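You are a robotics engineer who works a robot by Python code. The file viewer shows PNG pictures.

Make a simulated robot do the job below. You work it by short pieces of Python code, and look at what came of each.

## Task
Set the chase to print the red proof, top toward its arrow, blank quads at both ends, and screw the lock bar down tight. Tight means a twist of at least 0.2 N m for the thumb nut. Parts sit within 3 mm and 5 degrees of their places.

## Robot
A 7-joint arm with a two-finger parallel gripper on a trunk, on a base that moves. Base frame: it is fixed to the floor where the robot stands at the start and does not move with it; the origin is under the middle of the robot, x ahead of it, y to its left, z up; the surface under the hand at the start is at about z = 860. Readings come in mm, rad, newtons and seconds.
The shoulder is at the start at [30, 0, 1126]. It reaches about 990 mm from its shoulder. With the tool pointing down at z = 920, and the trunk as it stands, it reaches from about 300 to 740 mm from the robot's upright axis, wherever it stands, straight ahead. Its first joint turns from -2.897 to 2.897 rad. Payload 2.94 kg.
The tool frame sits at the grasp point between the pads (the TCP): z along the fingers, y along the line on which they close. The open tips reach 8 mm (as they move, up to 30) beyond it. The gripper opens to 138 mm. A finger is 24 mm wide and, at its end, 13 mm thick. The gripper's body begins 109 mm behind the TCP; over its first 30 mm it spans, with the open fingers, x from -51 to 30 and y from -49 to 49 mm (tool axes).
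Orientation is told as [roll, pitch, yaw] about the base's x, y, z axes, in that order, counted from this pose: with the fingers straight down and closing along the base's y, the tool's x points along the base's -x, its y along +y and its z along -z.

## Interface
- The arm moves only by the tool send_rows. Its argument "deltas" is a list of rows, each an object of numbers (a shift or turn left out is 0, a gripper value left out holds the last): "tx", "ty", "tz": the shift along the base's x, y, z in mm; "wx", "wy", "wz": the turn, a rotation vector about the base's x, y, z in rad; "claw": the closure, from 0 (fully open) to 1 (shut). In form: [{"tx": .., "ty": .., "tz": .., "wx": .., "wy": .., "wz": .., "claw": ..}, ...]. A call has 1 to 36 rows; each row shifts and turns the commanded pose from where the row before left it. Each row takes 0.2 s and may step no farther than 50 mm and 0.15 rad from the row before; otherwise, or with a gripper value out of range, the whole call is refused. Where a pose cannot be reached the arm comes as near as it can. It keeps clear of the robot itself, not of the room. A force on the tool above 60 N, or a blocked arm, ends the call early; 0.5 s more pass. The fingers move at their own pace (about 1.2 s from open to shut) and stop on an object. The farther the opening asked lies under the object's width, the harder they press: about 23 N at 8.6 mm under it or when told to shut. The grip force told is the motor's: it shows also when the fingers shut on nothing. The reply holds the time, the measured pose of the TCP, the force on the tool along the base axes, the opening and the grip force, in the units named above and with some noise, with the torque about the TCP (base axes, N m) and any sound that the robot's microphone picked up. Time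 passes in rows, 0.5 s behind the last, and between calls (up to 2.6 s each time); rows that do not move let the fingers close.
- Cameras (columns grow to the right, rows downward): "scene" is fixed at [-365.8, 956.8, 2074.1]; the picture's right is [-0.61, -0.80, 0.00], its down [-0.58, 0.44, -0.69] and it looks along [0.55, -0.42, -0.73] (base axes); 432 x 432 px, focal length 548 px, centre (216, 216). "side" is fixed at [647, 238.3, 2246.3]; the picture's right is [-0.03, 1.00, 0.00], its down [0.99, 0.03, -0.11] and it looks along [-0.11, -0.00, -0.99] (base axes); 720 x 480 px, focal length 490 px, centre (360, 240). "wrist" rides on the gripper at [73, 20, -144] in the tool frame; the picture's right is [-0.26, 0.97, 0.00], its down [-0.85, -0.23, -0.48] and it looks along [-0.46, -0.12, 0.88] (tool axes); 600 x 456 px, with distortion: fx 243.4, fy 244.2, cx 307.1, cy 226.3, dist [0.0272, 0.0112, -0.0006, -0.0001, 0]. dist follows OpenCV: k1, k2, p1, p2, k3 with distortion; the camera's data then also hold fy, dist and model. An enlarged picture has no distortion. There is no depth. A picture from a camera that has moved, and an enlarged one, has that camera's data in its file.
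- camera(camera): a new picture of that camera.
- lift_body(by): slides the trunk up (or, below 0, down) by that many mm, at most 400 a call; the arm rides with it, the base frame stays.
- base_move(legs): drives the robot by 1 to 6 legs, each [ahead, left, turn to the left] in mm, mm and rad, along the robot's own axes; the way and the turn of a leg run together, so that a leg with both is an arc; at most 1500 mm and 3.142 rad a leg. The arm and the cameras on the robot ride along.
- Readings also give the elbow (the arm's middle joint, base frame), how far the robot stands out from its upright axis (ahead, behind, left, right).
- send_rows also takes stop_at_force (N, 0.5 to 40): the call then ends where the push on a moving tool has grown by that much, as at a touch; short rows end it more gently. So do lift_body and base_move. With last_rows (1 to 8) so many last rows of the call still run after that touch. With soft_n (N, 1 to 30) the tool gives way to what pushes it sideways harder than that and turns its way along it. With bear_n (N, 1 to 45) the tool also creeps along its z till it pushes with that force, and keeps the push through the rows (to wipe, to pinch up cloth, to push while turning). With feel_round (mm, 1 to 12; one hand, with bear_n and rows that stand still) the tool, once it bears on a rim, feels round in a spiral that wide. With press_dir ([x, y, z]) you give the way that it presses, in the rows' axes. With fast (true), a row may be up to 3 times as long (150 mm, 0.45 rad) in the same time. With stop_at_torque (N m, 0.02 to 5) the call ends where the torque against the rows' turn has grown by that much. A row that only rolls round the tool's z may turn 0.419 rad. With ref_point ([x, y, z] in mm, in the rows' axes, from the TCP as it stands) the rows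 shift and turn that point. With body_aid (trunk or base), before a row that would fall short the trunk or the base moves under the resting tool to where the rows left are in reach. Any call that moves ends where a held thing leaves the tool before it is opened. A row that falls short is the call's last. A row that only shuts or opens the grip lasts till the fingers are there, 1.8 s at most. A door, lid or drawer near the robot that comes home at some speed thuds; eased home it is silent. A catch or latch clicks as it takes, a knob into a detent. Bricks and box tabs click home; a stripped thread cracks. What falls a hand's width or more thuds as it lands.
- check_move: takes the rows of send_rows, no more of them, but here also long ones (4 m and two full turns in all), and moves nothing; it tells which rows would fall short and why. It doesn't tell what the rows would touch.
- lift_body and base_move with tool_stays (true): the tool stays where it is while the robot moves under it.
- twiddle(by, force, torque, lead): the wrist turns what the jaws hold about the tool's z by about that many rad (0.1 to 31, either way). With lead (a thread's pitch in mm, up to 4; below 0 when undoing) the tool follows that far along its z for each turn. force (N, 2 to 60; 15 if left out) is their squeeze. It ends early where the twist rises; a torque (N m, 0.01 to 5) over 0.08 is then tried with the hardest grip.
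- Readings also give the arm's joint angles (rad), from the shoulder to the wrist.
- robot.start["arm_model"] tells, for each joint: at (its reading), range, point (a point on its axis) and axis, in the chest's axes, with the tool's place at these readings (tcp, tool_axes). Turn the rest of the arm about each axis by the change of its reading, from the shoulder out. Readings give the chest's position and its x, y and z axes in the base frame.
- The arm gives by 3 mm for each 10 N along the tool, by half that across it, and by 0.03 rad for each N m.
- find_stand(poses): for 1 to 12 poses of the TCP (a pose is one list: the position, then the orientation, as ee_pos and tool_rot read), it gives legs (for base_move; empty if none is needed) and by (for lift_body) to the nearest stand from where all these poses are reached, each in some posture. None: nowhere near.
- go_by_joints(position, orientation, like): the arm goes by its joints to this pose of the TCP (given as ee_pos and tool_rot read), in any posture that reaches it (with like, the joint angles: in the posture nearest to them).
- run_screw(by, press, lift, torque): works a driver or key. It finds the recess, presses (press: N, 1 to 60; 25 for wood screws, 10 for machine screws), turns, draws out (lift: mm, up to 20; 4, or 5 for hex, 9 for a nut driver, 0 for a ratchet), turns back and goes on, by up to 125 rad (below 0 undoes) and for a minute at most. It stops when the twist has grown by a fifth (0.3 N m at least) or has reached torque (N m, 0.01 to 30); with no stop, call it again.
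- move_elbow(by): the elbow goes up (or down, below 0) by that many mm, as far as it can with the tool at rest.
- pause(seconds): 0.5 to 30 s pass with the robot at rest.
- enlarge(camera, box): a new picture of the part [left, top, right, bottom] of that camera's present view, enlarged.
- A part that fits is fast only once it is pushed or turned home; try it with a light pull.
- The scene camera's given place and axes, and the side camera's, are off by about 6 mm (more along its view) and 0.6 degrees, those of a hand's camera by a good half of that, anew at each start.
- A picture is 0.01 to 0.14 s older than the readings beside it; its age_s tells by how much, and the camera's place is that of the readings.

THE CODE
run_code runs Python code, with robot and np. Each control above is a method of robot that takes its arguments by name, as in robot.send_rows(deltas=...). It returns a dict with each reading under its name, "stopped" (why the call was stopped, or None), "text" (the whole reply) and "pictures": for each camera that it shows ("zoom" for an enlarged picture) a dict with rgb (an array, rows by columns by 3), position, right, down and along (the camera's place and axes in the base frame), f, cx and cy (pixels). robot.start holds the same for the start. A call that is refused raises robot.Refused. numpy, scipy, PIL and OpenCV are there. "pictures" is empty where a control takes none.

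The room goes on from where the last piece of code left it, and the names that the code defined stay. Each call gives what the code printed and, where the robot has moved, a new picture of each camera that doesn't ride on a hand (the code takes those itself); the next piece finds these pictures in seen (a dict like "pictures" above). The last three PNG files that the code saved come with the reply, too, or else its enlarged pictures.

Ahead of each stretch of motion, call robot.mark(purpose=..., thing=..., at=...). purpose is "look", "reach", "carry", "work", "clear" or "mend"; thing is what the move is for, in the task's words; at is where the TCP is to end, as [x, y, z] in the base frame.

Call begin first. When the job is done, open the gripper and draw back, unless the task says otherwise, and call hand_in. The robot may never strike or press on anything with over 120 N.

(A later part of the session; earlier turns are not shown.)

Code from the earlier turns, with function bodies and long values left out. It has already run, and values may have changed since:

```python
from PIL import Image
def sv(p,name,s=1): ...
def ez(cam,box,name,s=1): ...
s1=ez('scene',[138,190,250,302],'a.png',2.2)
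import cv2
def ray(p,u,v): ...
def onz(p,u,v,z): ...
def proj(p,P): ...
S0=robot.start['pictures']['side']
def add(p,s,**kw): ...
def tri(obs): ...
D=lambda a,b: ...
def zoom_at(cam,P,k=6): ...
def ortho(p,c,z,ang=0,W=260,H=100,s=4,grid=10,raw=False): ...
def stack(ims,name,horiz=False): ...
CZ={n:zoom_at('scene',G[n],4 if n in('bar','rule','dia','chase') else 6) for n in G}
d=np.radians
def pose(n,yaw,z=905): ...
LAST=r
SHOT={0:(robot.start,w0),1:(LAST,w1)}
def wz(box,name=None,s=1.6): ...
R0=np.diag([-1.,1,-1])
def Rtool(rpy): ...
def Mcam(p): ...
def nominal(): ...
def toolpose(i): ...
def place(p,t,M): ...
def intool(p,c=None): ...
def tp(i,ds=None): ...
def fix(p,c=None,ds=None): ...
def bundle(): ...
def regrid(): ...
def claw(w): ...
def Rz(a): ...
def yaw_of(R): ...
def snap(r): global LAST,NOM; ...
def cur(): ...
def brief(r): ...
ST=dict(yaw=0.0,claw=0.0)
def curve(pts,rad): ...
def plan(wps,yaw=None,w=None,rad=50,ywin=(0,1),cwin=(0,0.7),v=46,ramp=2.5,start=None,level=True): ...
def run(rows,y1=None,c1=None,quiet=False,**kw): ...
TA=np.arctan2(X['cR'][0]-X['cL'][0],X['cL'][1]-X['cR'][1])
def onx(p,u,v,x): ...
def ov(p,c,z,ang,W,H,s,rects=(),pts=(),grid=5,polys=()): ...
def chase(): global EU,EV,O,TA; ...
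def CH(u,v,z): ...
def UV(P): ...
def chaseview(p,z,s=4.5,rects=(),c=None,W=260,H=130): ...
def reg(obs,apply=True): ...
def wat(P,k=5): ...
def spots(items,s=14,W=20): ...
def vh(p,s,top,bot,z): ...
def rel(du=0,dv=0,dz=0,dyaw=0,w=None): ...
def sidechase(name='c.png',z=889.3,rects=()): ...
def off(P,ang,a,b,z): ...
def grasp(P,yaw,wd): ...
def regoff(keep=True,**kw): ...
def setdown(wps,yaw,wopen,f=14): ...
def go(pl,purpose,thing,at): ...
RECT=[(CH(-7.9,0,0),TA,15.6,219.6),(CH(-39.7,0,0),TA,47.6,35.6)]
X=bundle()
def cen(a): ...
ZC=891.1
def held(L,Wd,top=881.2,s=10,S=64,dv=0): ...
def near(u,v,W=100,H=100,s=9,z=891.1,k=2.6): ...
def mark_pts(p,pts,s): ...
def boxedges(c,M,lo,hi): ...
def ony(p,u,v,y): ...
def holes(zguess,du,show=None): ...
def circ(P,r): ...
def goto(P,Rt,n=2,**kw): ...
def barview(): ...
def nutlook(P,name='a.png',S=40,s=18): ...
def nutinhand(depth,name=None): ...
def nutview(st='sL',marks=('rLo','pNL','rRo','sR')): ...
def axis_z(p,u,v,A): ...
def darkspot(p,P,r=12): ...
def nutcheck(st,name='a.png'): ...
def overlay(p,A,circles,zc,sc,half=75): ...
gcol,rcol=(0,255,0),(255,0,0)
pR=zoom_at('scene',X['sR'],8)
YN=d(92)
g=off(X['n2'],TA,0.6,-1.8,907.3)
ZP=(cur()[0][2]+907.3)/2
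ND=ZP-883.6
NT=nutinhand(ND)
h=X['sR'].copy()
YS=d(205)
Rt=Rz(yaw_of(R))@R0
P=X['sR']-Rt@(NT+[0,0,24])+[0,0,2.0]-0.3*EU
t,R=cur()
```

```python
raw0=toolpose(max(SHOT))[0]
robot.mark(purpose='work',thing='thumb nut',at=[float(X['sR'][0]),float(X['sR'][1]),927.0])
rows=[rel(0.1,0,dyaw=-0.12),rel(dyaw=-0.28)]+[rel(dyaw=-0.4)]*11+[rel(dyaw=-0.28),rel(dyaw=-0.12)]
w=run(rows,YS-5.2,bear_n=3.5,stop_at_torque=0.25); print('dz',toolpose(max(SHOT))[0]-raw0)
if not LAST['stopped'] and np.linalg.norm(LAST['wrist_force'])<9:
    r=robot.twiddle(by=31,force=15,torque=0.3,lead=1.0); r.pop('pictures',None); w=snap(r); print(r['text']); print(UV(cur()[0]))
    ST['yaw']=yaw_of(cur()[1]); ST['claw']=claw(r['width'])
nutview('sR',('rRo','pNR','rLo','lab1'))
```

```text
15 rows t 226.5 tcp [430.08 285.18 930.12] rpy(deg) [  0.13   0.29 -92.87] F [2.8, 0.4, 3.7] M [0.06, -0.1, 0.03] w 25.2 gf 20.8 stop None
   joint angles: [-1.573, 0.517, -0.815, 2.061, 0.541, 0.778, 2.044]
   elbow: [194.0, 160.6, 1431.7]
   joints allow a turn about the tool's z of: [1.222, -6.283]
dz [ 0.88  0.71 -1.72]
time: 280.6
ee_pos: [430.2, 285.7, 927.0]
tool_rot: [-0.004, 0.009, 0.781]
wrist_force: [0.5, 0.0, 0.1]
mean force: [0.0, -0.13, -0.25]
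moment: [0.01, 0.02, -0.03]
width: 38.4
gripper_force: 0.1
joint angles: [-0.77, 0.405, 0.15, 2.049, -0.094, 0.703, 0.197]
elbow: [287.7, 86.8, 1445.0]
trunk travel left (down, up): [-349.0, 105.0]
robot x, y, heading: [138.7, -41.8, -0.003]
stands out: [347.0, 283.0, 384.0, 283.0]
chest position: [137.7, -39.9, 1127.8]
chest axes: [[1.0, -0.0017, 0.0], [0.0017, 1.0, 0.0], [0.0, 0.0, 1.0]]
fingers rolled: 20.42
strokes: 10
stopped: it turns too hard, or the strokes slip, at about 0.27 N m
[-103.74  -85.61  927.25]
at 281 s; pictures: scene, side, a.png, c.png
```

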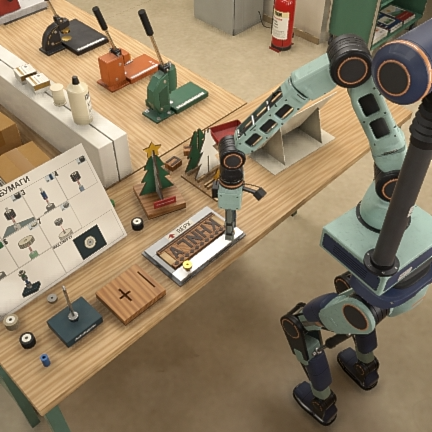

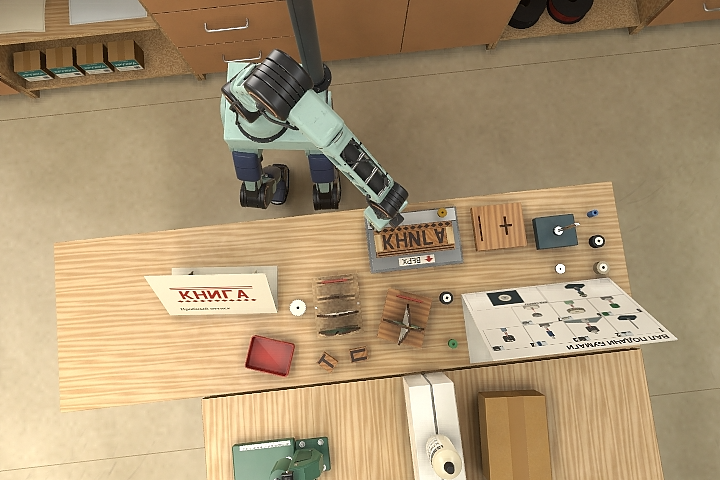

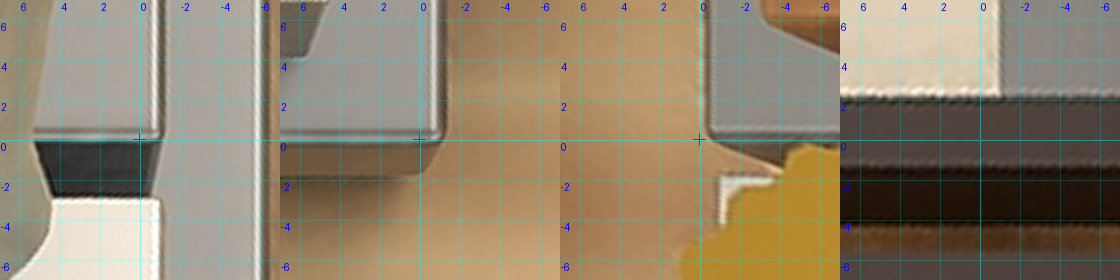

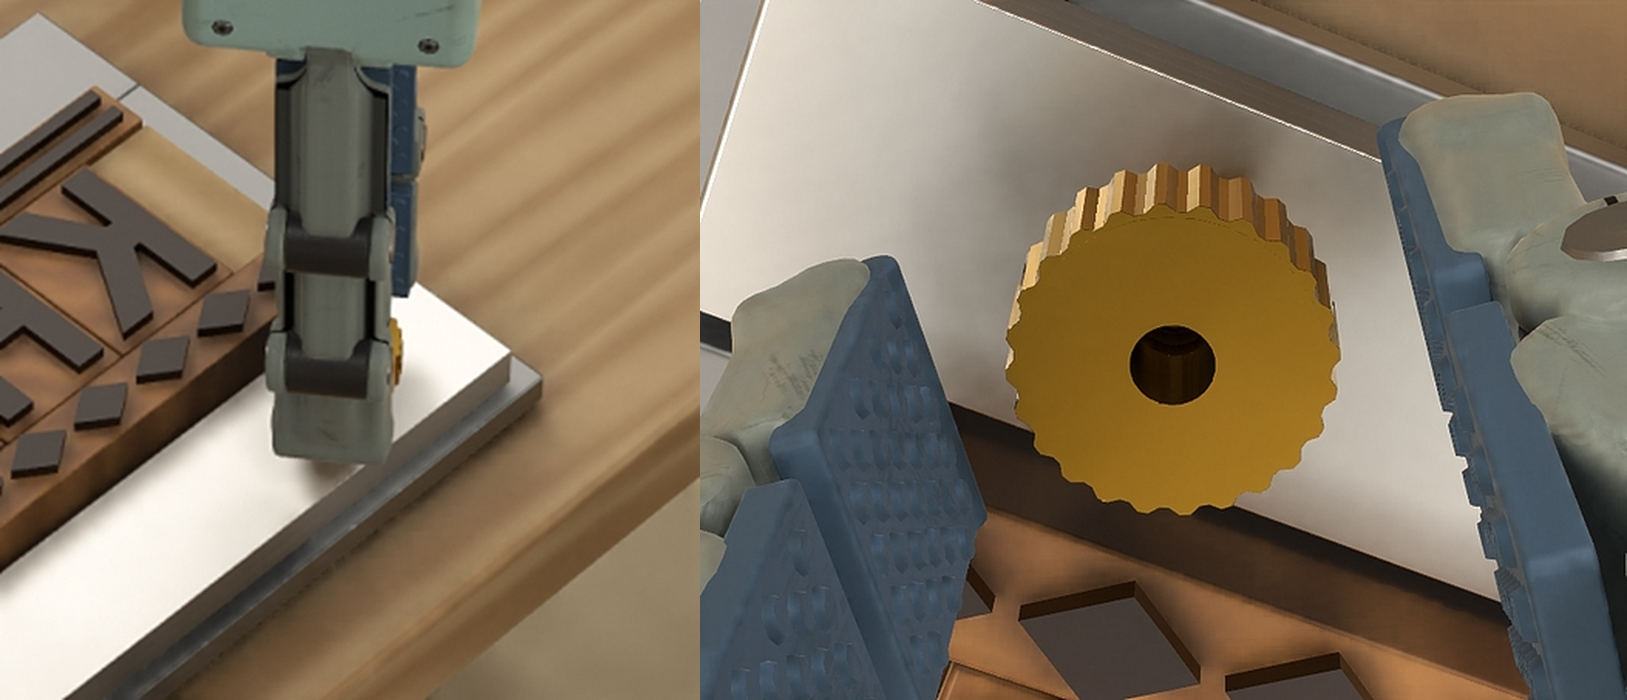

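```python
w=run([{'claw':1.0}]+[rel(dyaw=-0.03)]*5+[{},{}],ST['yaw']-0.15,stop_at_torque=0.36)
print(LAST['text'])
nutview('sR',('rRo','pNR','rLo','lab1'))
```

```text
8 rows t 283.2 tcp [430.2  285.64 927.3 ] rpy(deg) [-0.16  0.58 36.4 ] F [0.2, -0.2, 0.0] M [-0.02, 0.03, 0.08] w 25.4 gf 23.2 stop None
   mean force: [0.69, -0.11, 0.28]
   joint angles: [-0.794, 0.405, 0.119, 2.049, -0.072, 0.703, 0.321]
   elbow: [286.5, 85.8, 1445.6]
   joints allow a turn about the tool's z of: [3.491, -4.189]
time: 283.2
ee_pos: [430.1, 285.6, 926.8]
tool_rot: [-0.002, 0.01, 0.634]
wrist_force: [0.2, -0.2, 0.0]
mean force: [0.69, -0.11, 0.28]
moment: [-0.02, 0.03, 0.08]
width: 25.4
gripper_force: 23.2
joint angles: [-0.794, 0.405, 0.119, 2.049, -0.072, 0.703, 0.321]
elbow: [286.5, 85.8, 1445.6]
joints allow a turn about the tool's z of: [3.491, -4.189]
trunk travel left (down, up): [-349.0, 105.0]
robot x, y, heading: [138.7, -41.8, -0.003]
stands out: [345.0, 283.0, 385.0, 283.0]
chest position: [137.7, -39.9, 1127.8]
chest axes: [[1.0, -0.0017, 0.0], [0.0017, 1.0, 0.0], [0.0, 0.0, 1.0]]
at 283 s; pictures: scene, side, a.png, c.png
```

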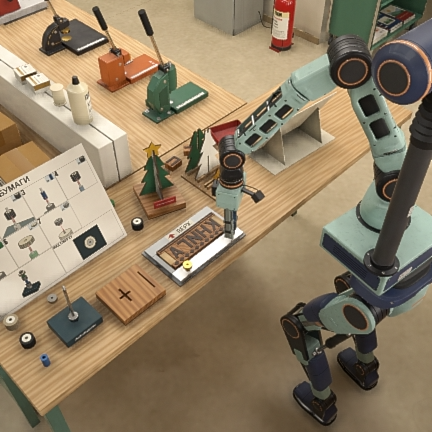

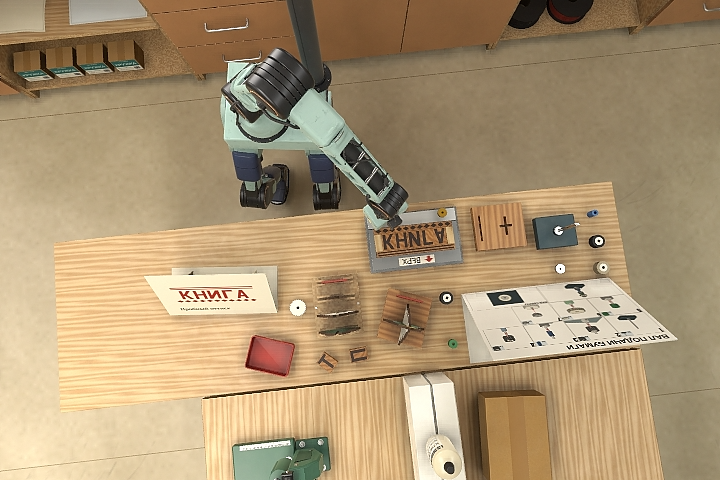

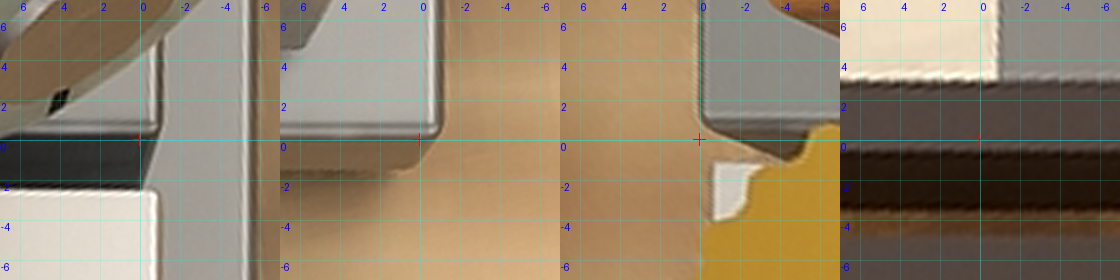

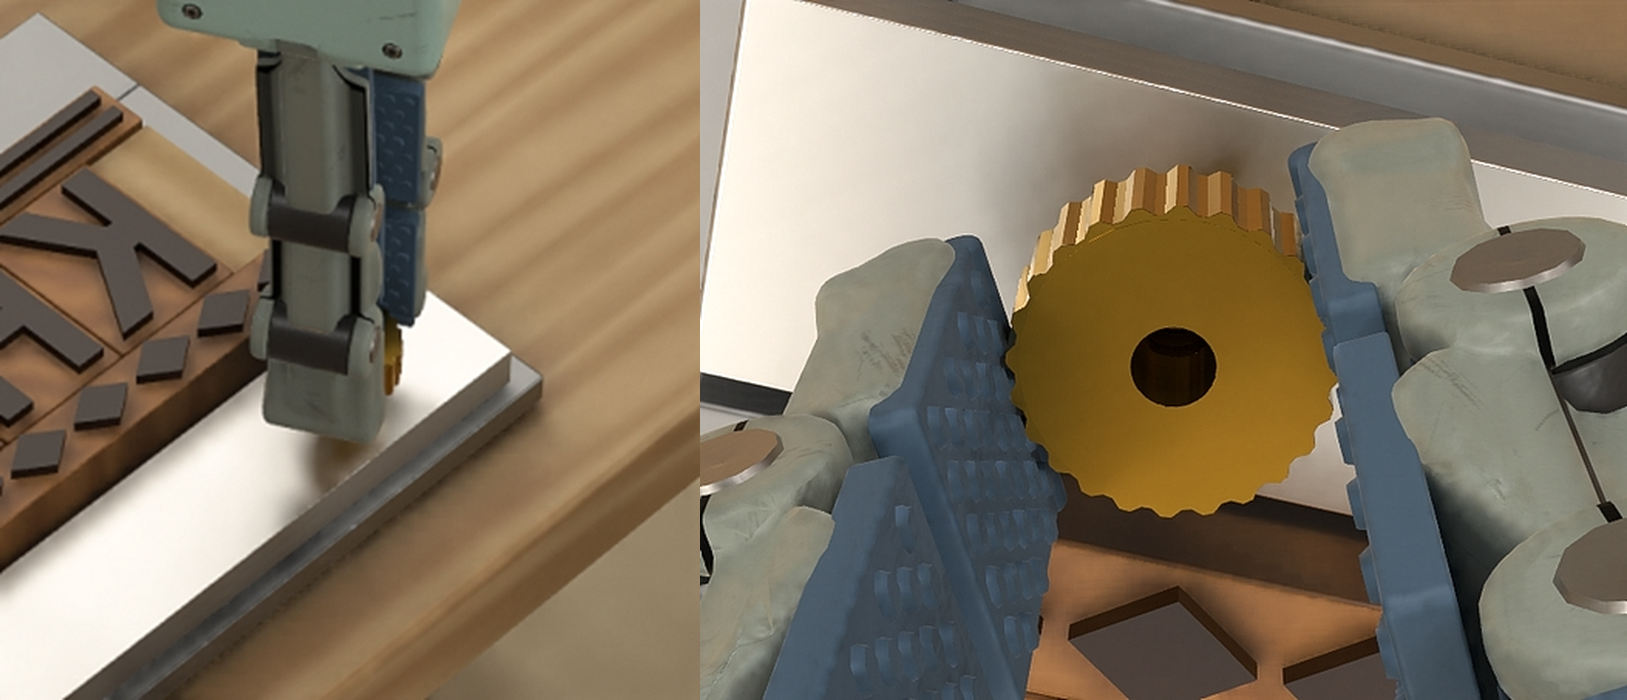

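```python
def phase(st):
    t,R=cur(); P=t+R@[0,0,22.4]; p=wat(P,6); s=14; W=36
    im=ortho(p,P,P[2],TA,W,W,s,raw=True).astype(float); g=im[...,0]; c0=W*s//2
    sub=g[c0-70:c0+70,c0-70:c0+70]<0.55*np.median(g[c0-100:c0+100,c0-100:c0+100]); yy,xx=np.nonzero(sub); cx,cy=c0-70+xx.mean(),c0-70+yy.mean()
    a=np.linspace(0,2*np.pi,720,endpoint=False); ye=(im[...,1]-im[...,2])/(im.sum(2)+1)
    v=cv2.remap(ye.astype(np.float32),(cx+12.6*s*np.cos(a)).astype(np.float32)[None],(cy+12.6*s*np.sin(a)).astype(np.float32)[None],cv2.INTER_LINEAR)[0]
    F=np.fft.rfft(v); k=15+np.argmax(np.abs(F[15:40])); return k,round(float(np.degrees(-np.angle(F[k])/k)),2)
print('knurl phase (deg, clockwise)',phase('sR'))
w=run([rel(dyaw=-0.07)]*7,ST['yaw']-0.3,stop_at_torque=0.2)
print(LAST['text']); print('knurl phase',phase('sR'))
nutview('sR',('rRo','pNR','rLo','lab1'))
```

```text
knurl phase (deg, clockwise) (np.int64(24), 4.94)
7 rows t 285.4 tcp [429.72 285.37 926.57] rpy(deg) [-0.    0.68  8.38] F [-0.8, 0.4, -0.3] M [-0.01, -0.01, 0.17] w 25.4 gf 22.6 stop None
   joint angles: [-0.876, 0.401, 0.017, 2.049, 0.002, 0.7, 0.744]
   elbow: [279.9, 92.3, 1447.7]
   joints allow a turn about the tool's z of: [3.142, -4.712]
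time: 285.4
ee_pos: [430.1, 285.7, 926.6]
tool_rot: [0.0, 0.012, 0.146]
wrist_force: [-0.8, 0.4, -0.3]
moment: [-0.01, -0.01, 0.17]
width: 25.4
gripper_force: 22.6
joint angles: [-0.876, 0.401, 0.017, 2.049, 0.002, 0.7, 0.744]
elbow: [279.9, 92.3, 1447.7]
joints allow a turn about the tool's z of: [3.142, -4.712]
trunk travel left (down, up): [-349.0, 105.0]
robot x, y, heading: [138.7, -41.8, -0.003]
stands out: [348.0, 283.0, 382.0, 283.0]
chest position: [137.7, -39.9, 1127.8]
chest axes: [[1.0, -0.0017, 0.0], [0.0017, 1.0, 0.0], [0.0, 0.0, 1.0]]
knurl phase (np.int64(24), 5.41)
at 285 s; pictures: scene, side, a.png, c.png
```

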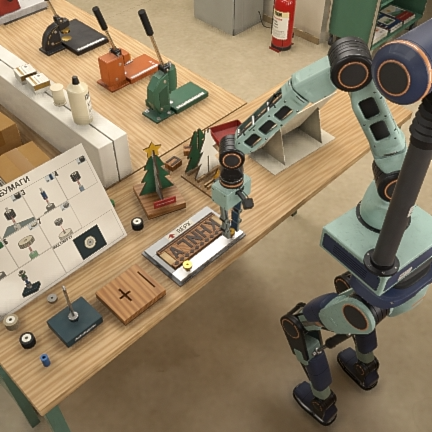

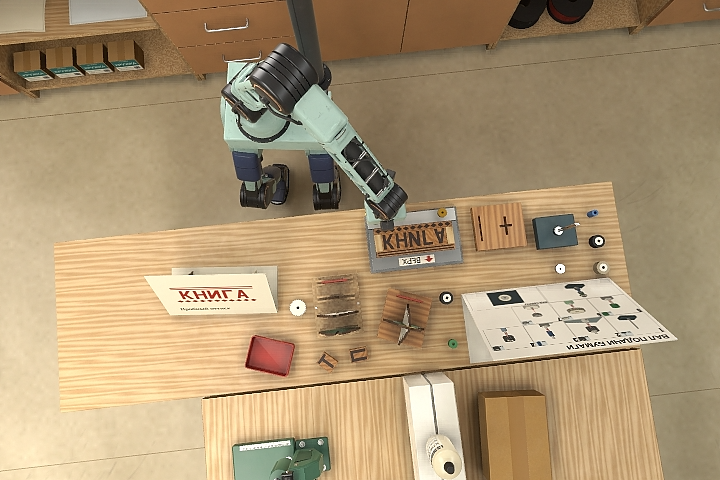

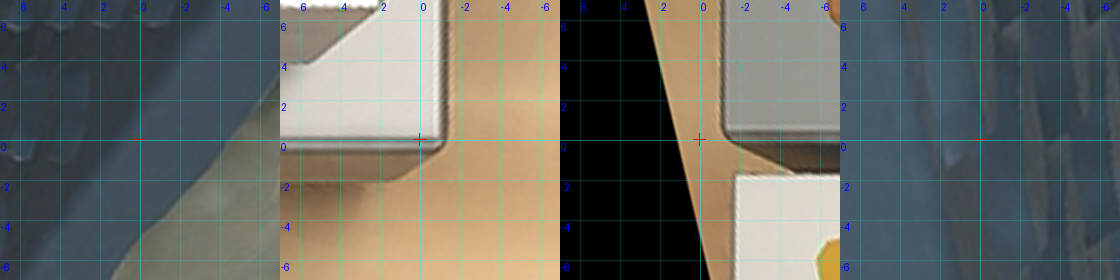

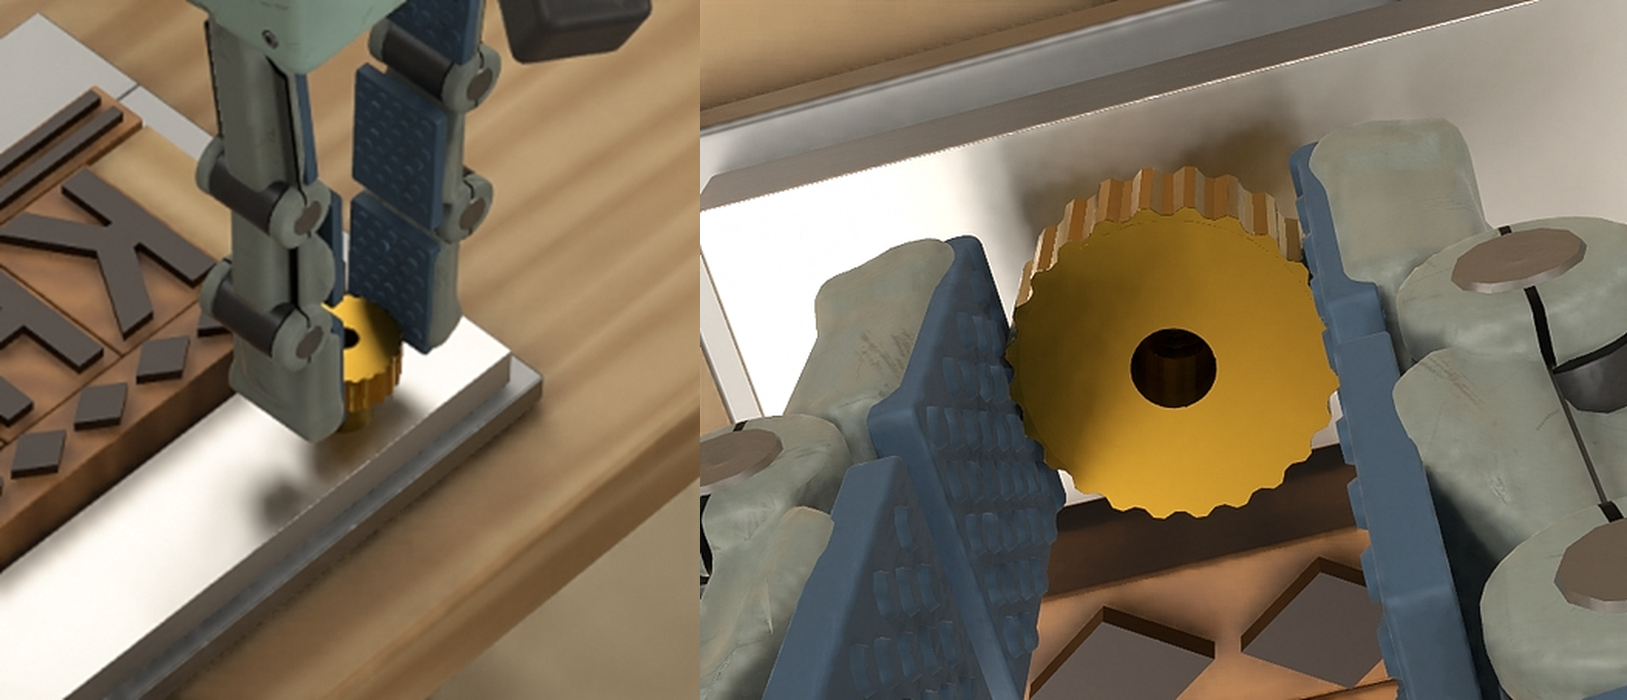

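```python
for i in range(3):
    r=robot.pause(seconds=0.5); print(r['time'],r['moment'],r['width'],r['gripper_force'])
r.pop('pictures',None); w=snap(r); print(phase('sR'))
nutcheck('sL','b.png')
p=zoom_at('scene',X['sR']+[0,0,3],8)
overlay(p,X['sR'],[(904.8,13,gcol),(904.8,3.3,gcol),(880.8,7,rcol)],892,4.5).save('a.png')
```

```text
285.9 [-0.04, 0.01, 0.18] 25.4 22.6
286.4 [-0.02, 0.02, 0.03] 25.4 23.3
286.9 [0.09, 0.03, 0.04] 25.4 23.2
(np.int64(24), 5.42)
sL nut top (np.float64(904.8898945954729), np.float64(0.03527503750431248))
at 287 s; pictures: scene, side, b.png, a.png
```

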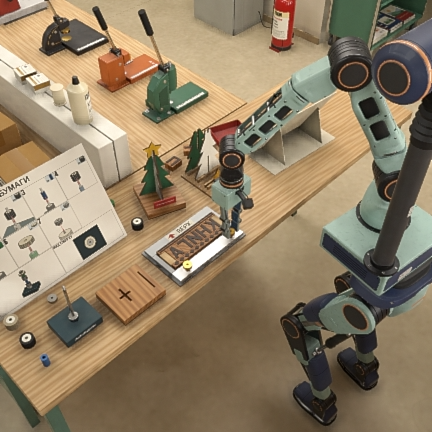

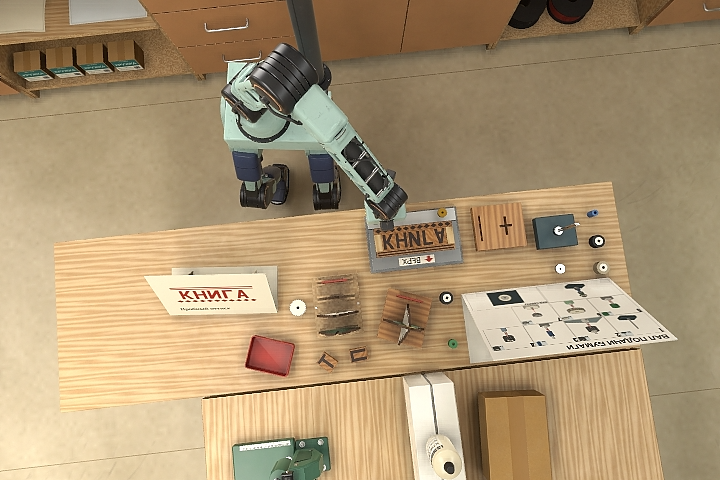

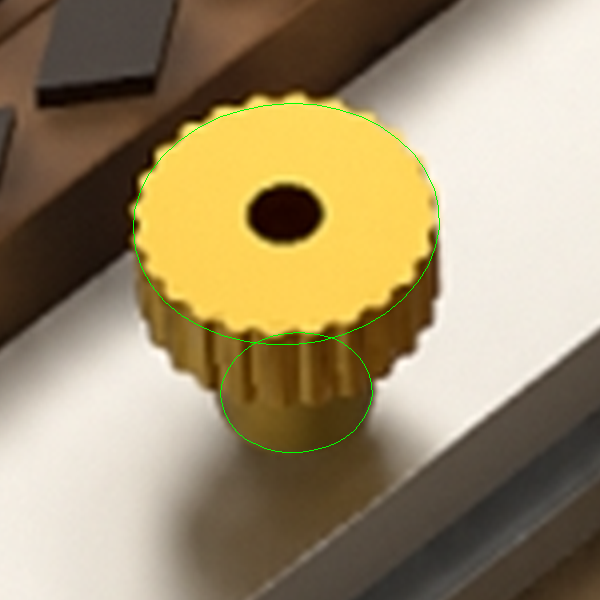

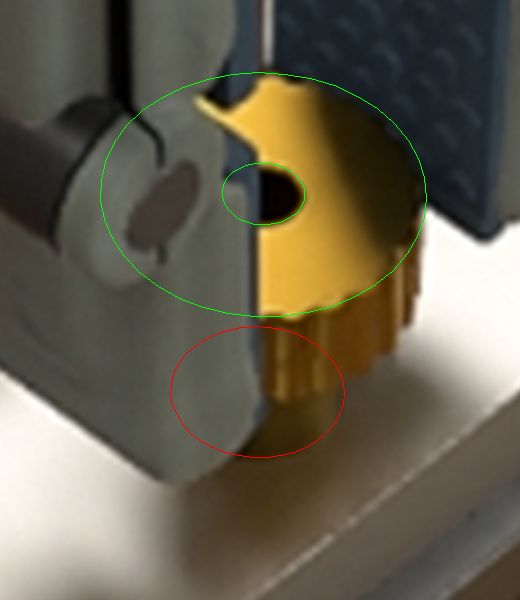

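```python
ST['yaw']=yaw_of(cur()[1])
w=run([rel(dyaw=-0.2)]*3,ST['yaw']-0.4,stop_at_torque=0.21)
print('knurl phase',phase('sR'))
```

```text
3 rows t 287.9 tcp [429.51 286.12 927.4 ] rpy(deg) [  0.09   0.86 -12.42] F [-1.7, 0.6, -0.1] M [0.08, 0.02, -0.04] w 25.4 gf 22.8 stop stopped in row 3: the torque grew by the amount asked; the commanded pose is now the measured one
   joint angles: [-0.937, 0.4, -0.056, 2.054, 0.056, 0.695, 1.058]
   elbow: [272.1, 97.8, 1447.1]
   joints allow a turn about the tool's z of: [2.793, -5.061]
   stopped in row 3: the torque grew by the amount asked; the commanded pose is now the measured one
knurl phase (np.int64(24), 5.4)
at 288 s; pictures: scene, side, 604_zoom.png
```

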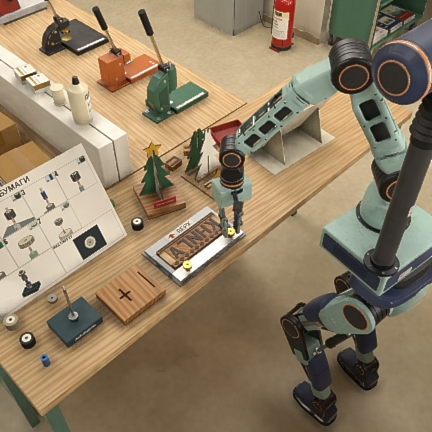

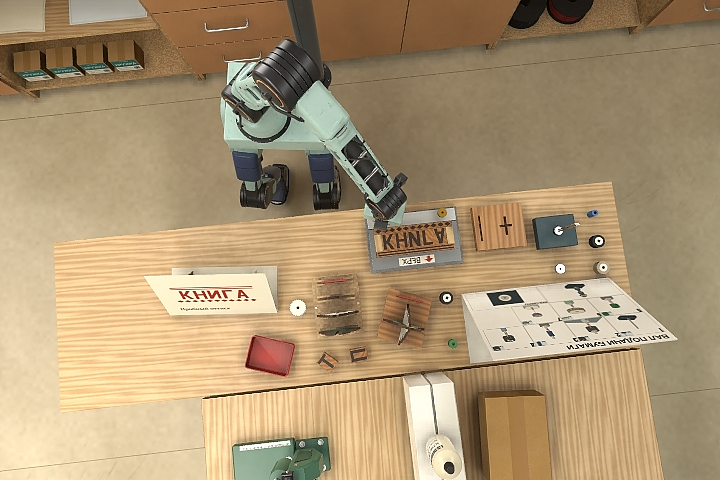

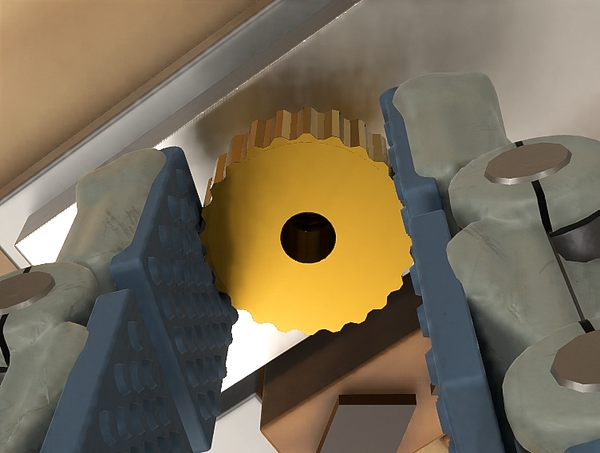

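```python
ST['yaw']=yaw_of(cur()[1]); t,R=cur(); e=np.array([450,130,1090.])
robot.mark(purpose='clear',thing='thumb nut',at=list(e))
run([rel(w=40)],quiet=True)
w=go(plan([t+[0,0,85],e],None,138,rad=42,cwin=(0.12,0.9),v=42),'clear','thumb nut',e)
sidechase(z=ZC,rects=RECT)
sv(zoom_at('scene',CH(-50,0,880),3.6),'a.png',2.2); nutcheck('sR','x.png'); nutcheck('sL','x.png')
now=robot.camera(camera='side')['pictures']['side']['rgb'].astype(float); df=np.abs(cv2.GaussianBlur(now,(3,3),0)-cv2.GaussianBlur(S0['rgb'].astype(float),(3,3),0)).max(2)
Image.fromarray(np.clip(df*3,0,255).astype(np.uint8)).resize((1080,720)).save('b.png')
for n in('a.png','c.png'): Image.open(n).copy().save(n)
```

```text
9 rows t 293.5 tcp [ 450.07  131.17 1089.56] rpy(deg) [ -0.12  -0.25 -12.42] F [0.1, -1.2, -0.3] M [-0.01, -0.01, 0.02] w 137.4 gf 0.1 stop None
   joint angles: [1.107, 0.405, 1.915, 2.133, -0.417, 1.183, 1.216]
   elbow: [255.1, -143.0, 1465.8]
   joints allow a turn about the tool's z of: [2.094, -4.887]
sR nut top (np.float64(904.482146982102), np.float64(0.06489574877610921))
sL nut top (np.float64(904.8960854795239), np.float64(0.048818045947910386))
at 293 s; pictures: scene, side, b.png, a.png, c.png
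```

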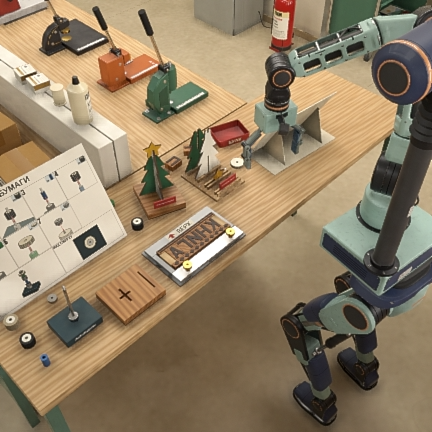

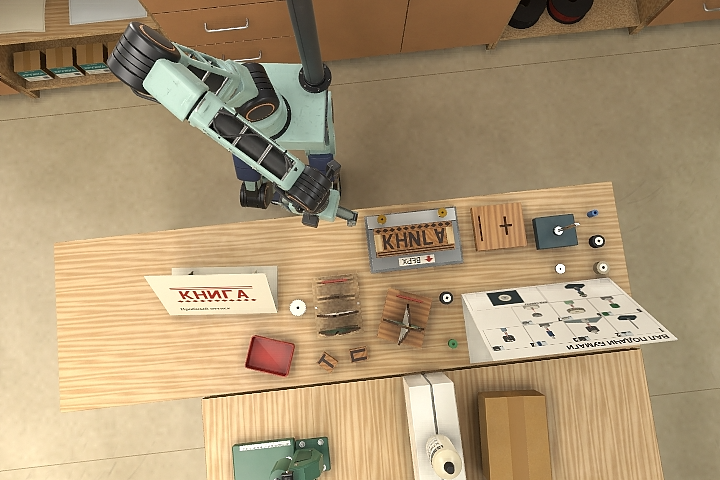

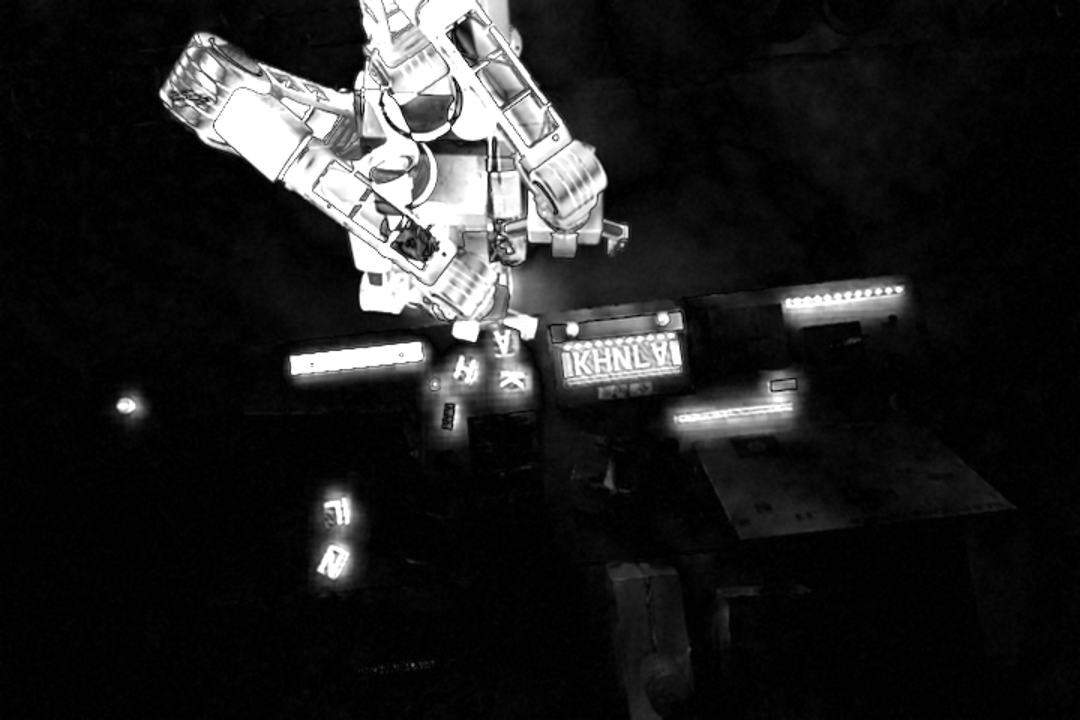

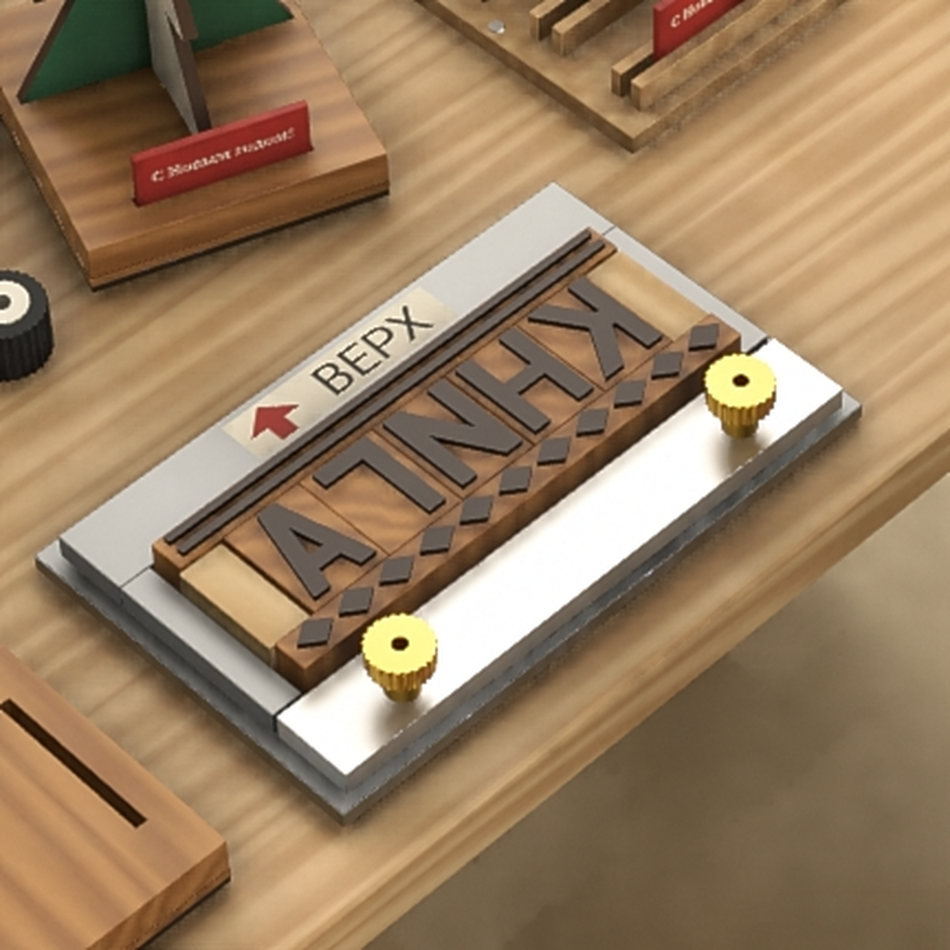

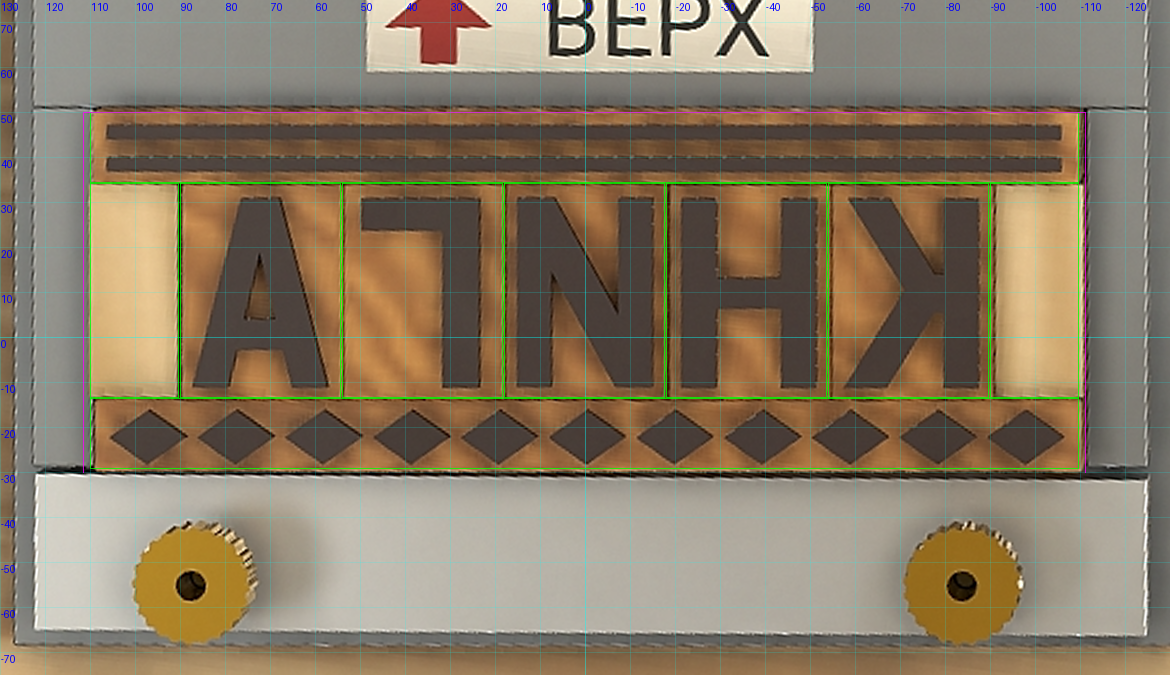

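```python
print('stud tops',axis_z(s1,422/2.2,657/2.2,X['sL']),axis_z(s1,785/2.2,375/2.2,X['sR']))
stack([overlay(p,X[n],[(891.0,2,gcol),(870.5,3,rcol)],881,11) for p in(CZ['chase'],) for n in('sL','sR')]+[overlay(pR,X['sR'],[(891.0,2,gcol)],886,8)],'a.png',True)
w=SHOT[max(SHOT)][1]
for n in('sL','sR'):
    top=np.array([X[n][0],X[n][1],904.6]); obs=[]
    for p,rr in((zoom_at('scene',top,8),14),(zoom_at('side',top,6),11)):
        obs.append((fix(p),*darkspot(p,top,rr)))
    print(n,UV(tri(obs)),UV(X[n]))
stack([ov(zoom_at('scene',X[n],8),X[n],X[n][2],TA,14,14,30,[],[X[n]],1) for n in('rLo','pNL','rRo','pNR')],'b.png',True)
```

```text
stud tops (np.float64(891.2155571182559), np.float64(0.06440499309883078)) (np.float64(891.0644562737466), np.float64(0.09231804404011351))
sL [-103.13   85.08  904.54] [-103.34   85.26  890.86]
sR [-103.23  -84.61  904.48] [-103.29  -84.67  890.86]
at 293 s; pictures: a.png, b.png
```

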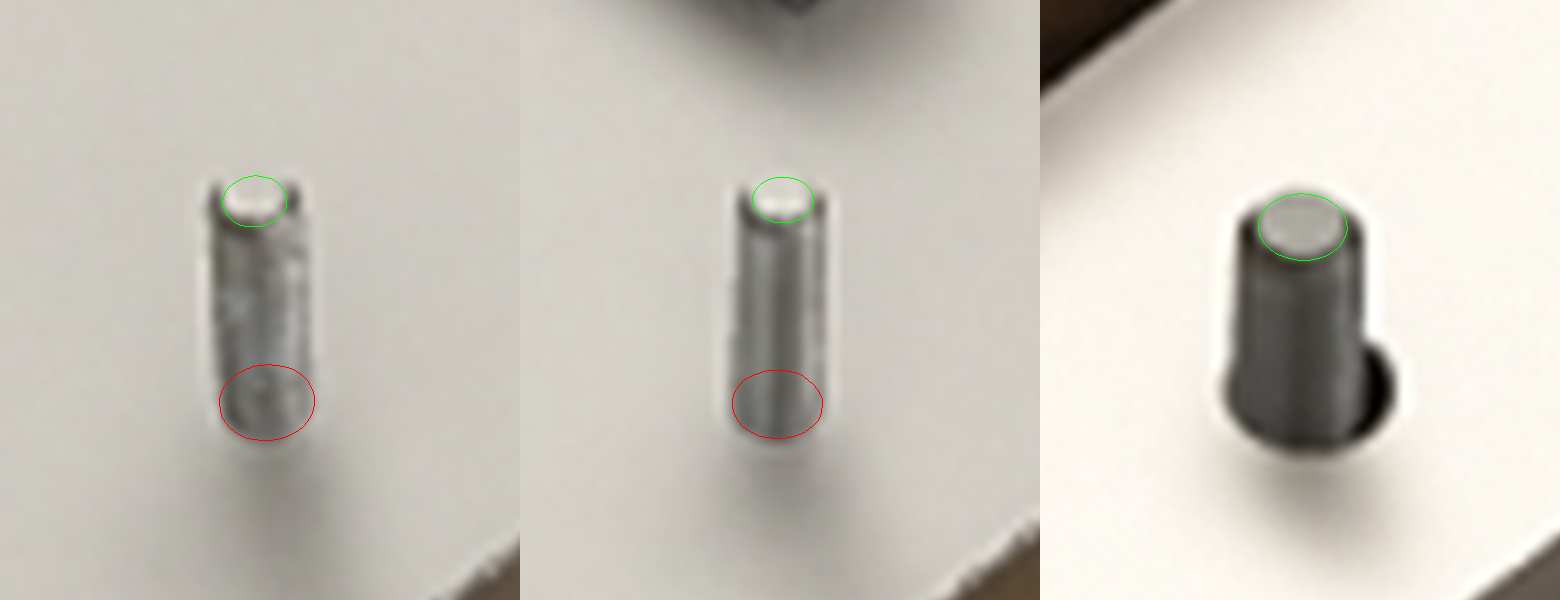

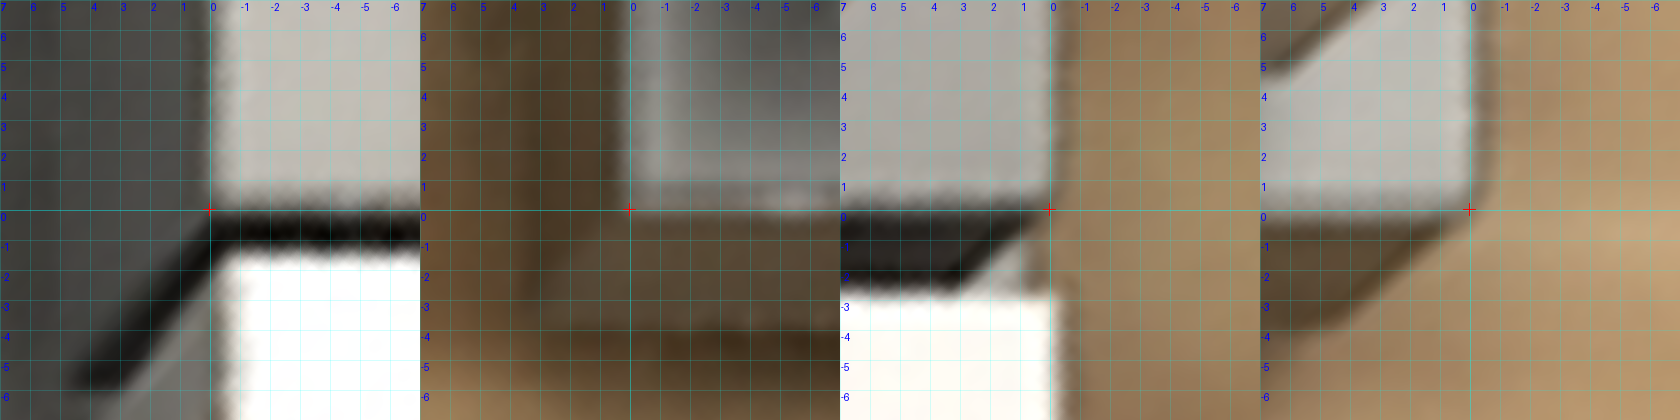

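Request:
hand_in()

```text
Handed in.
```

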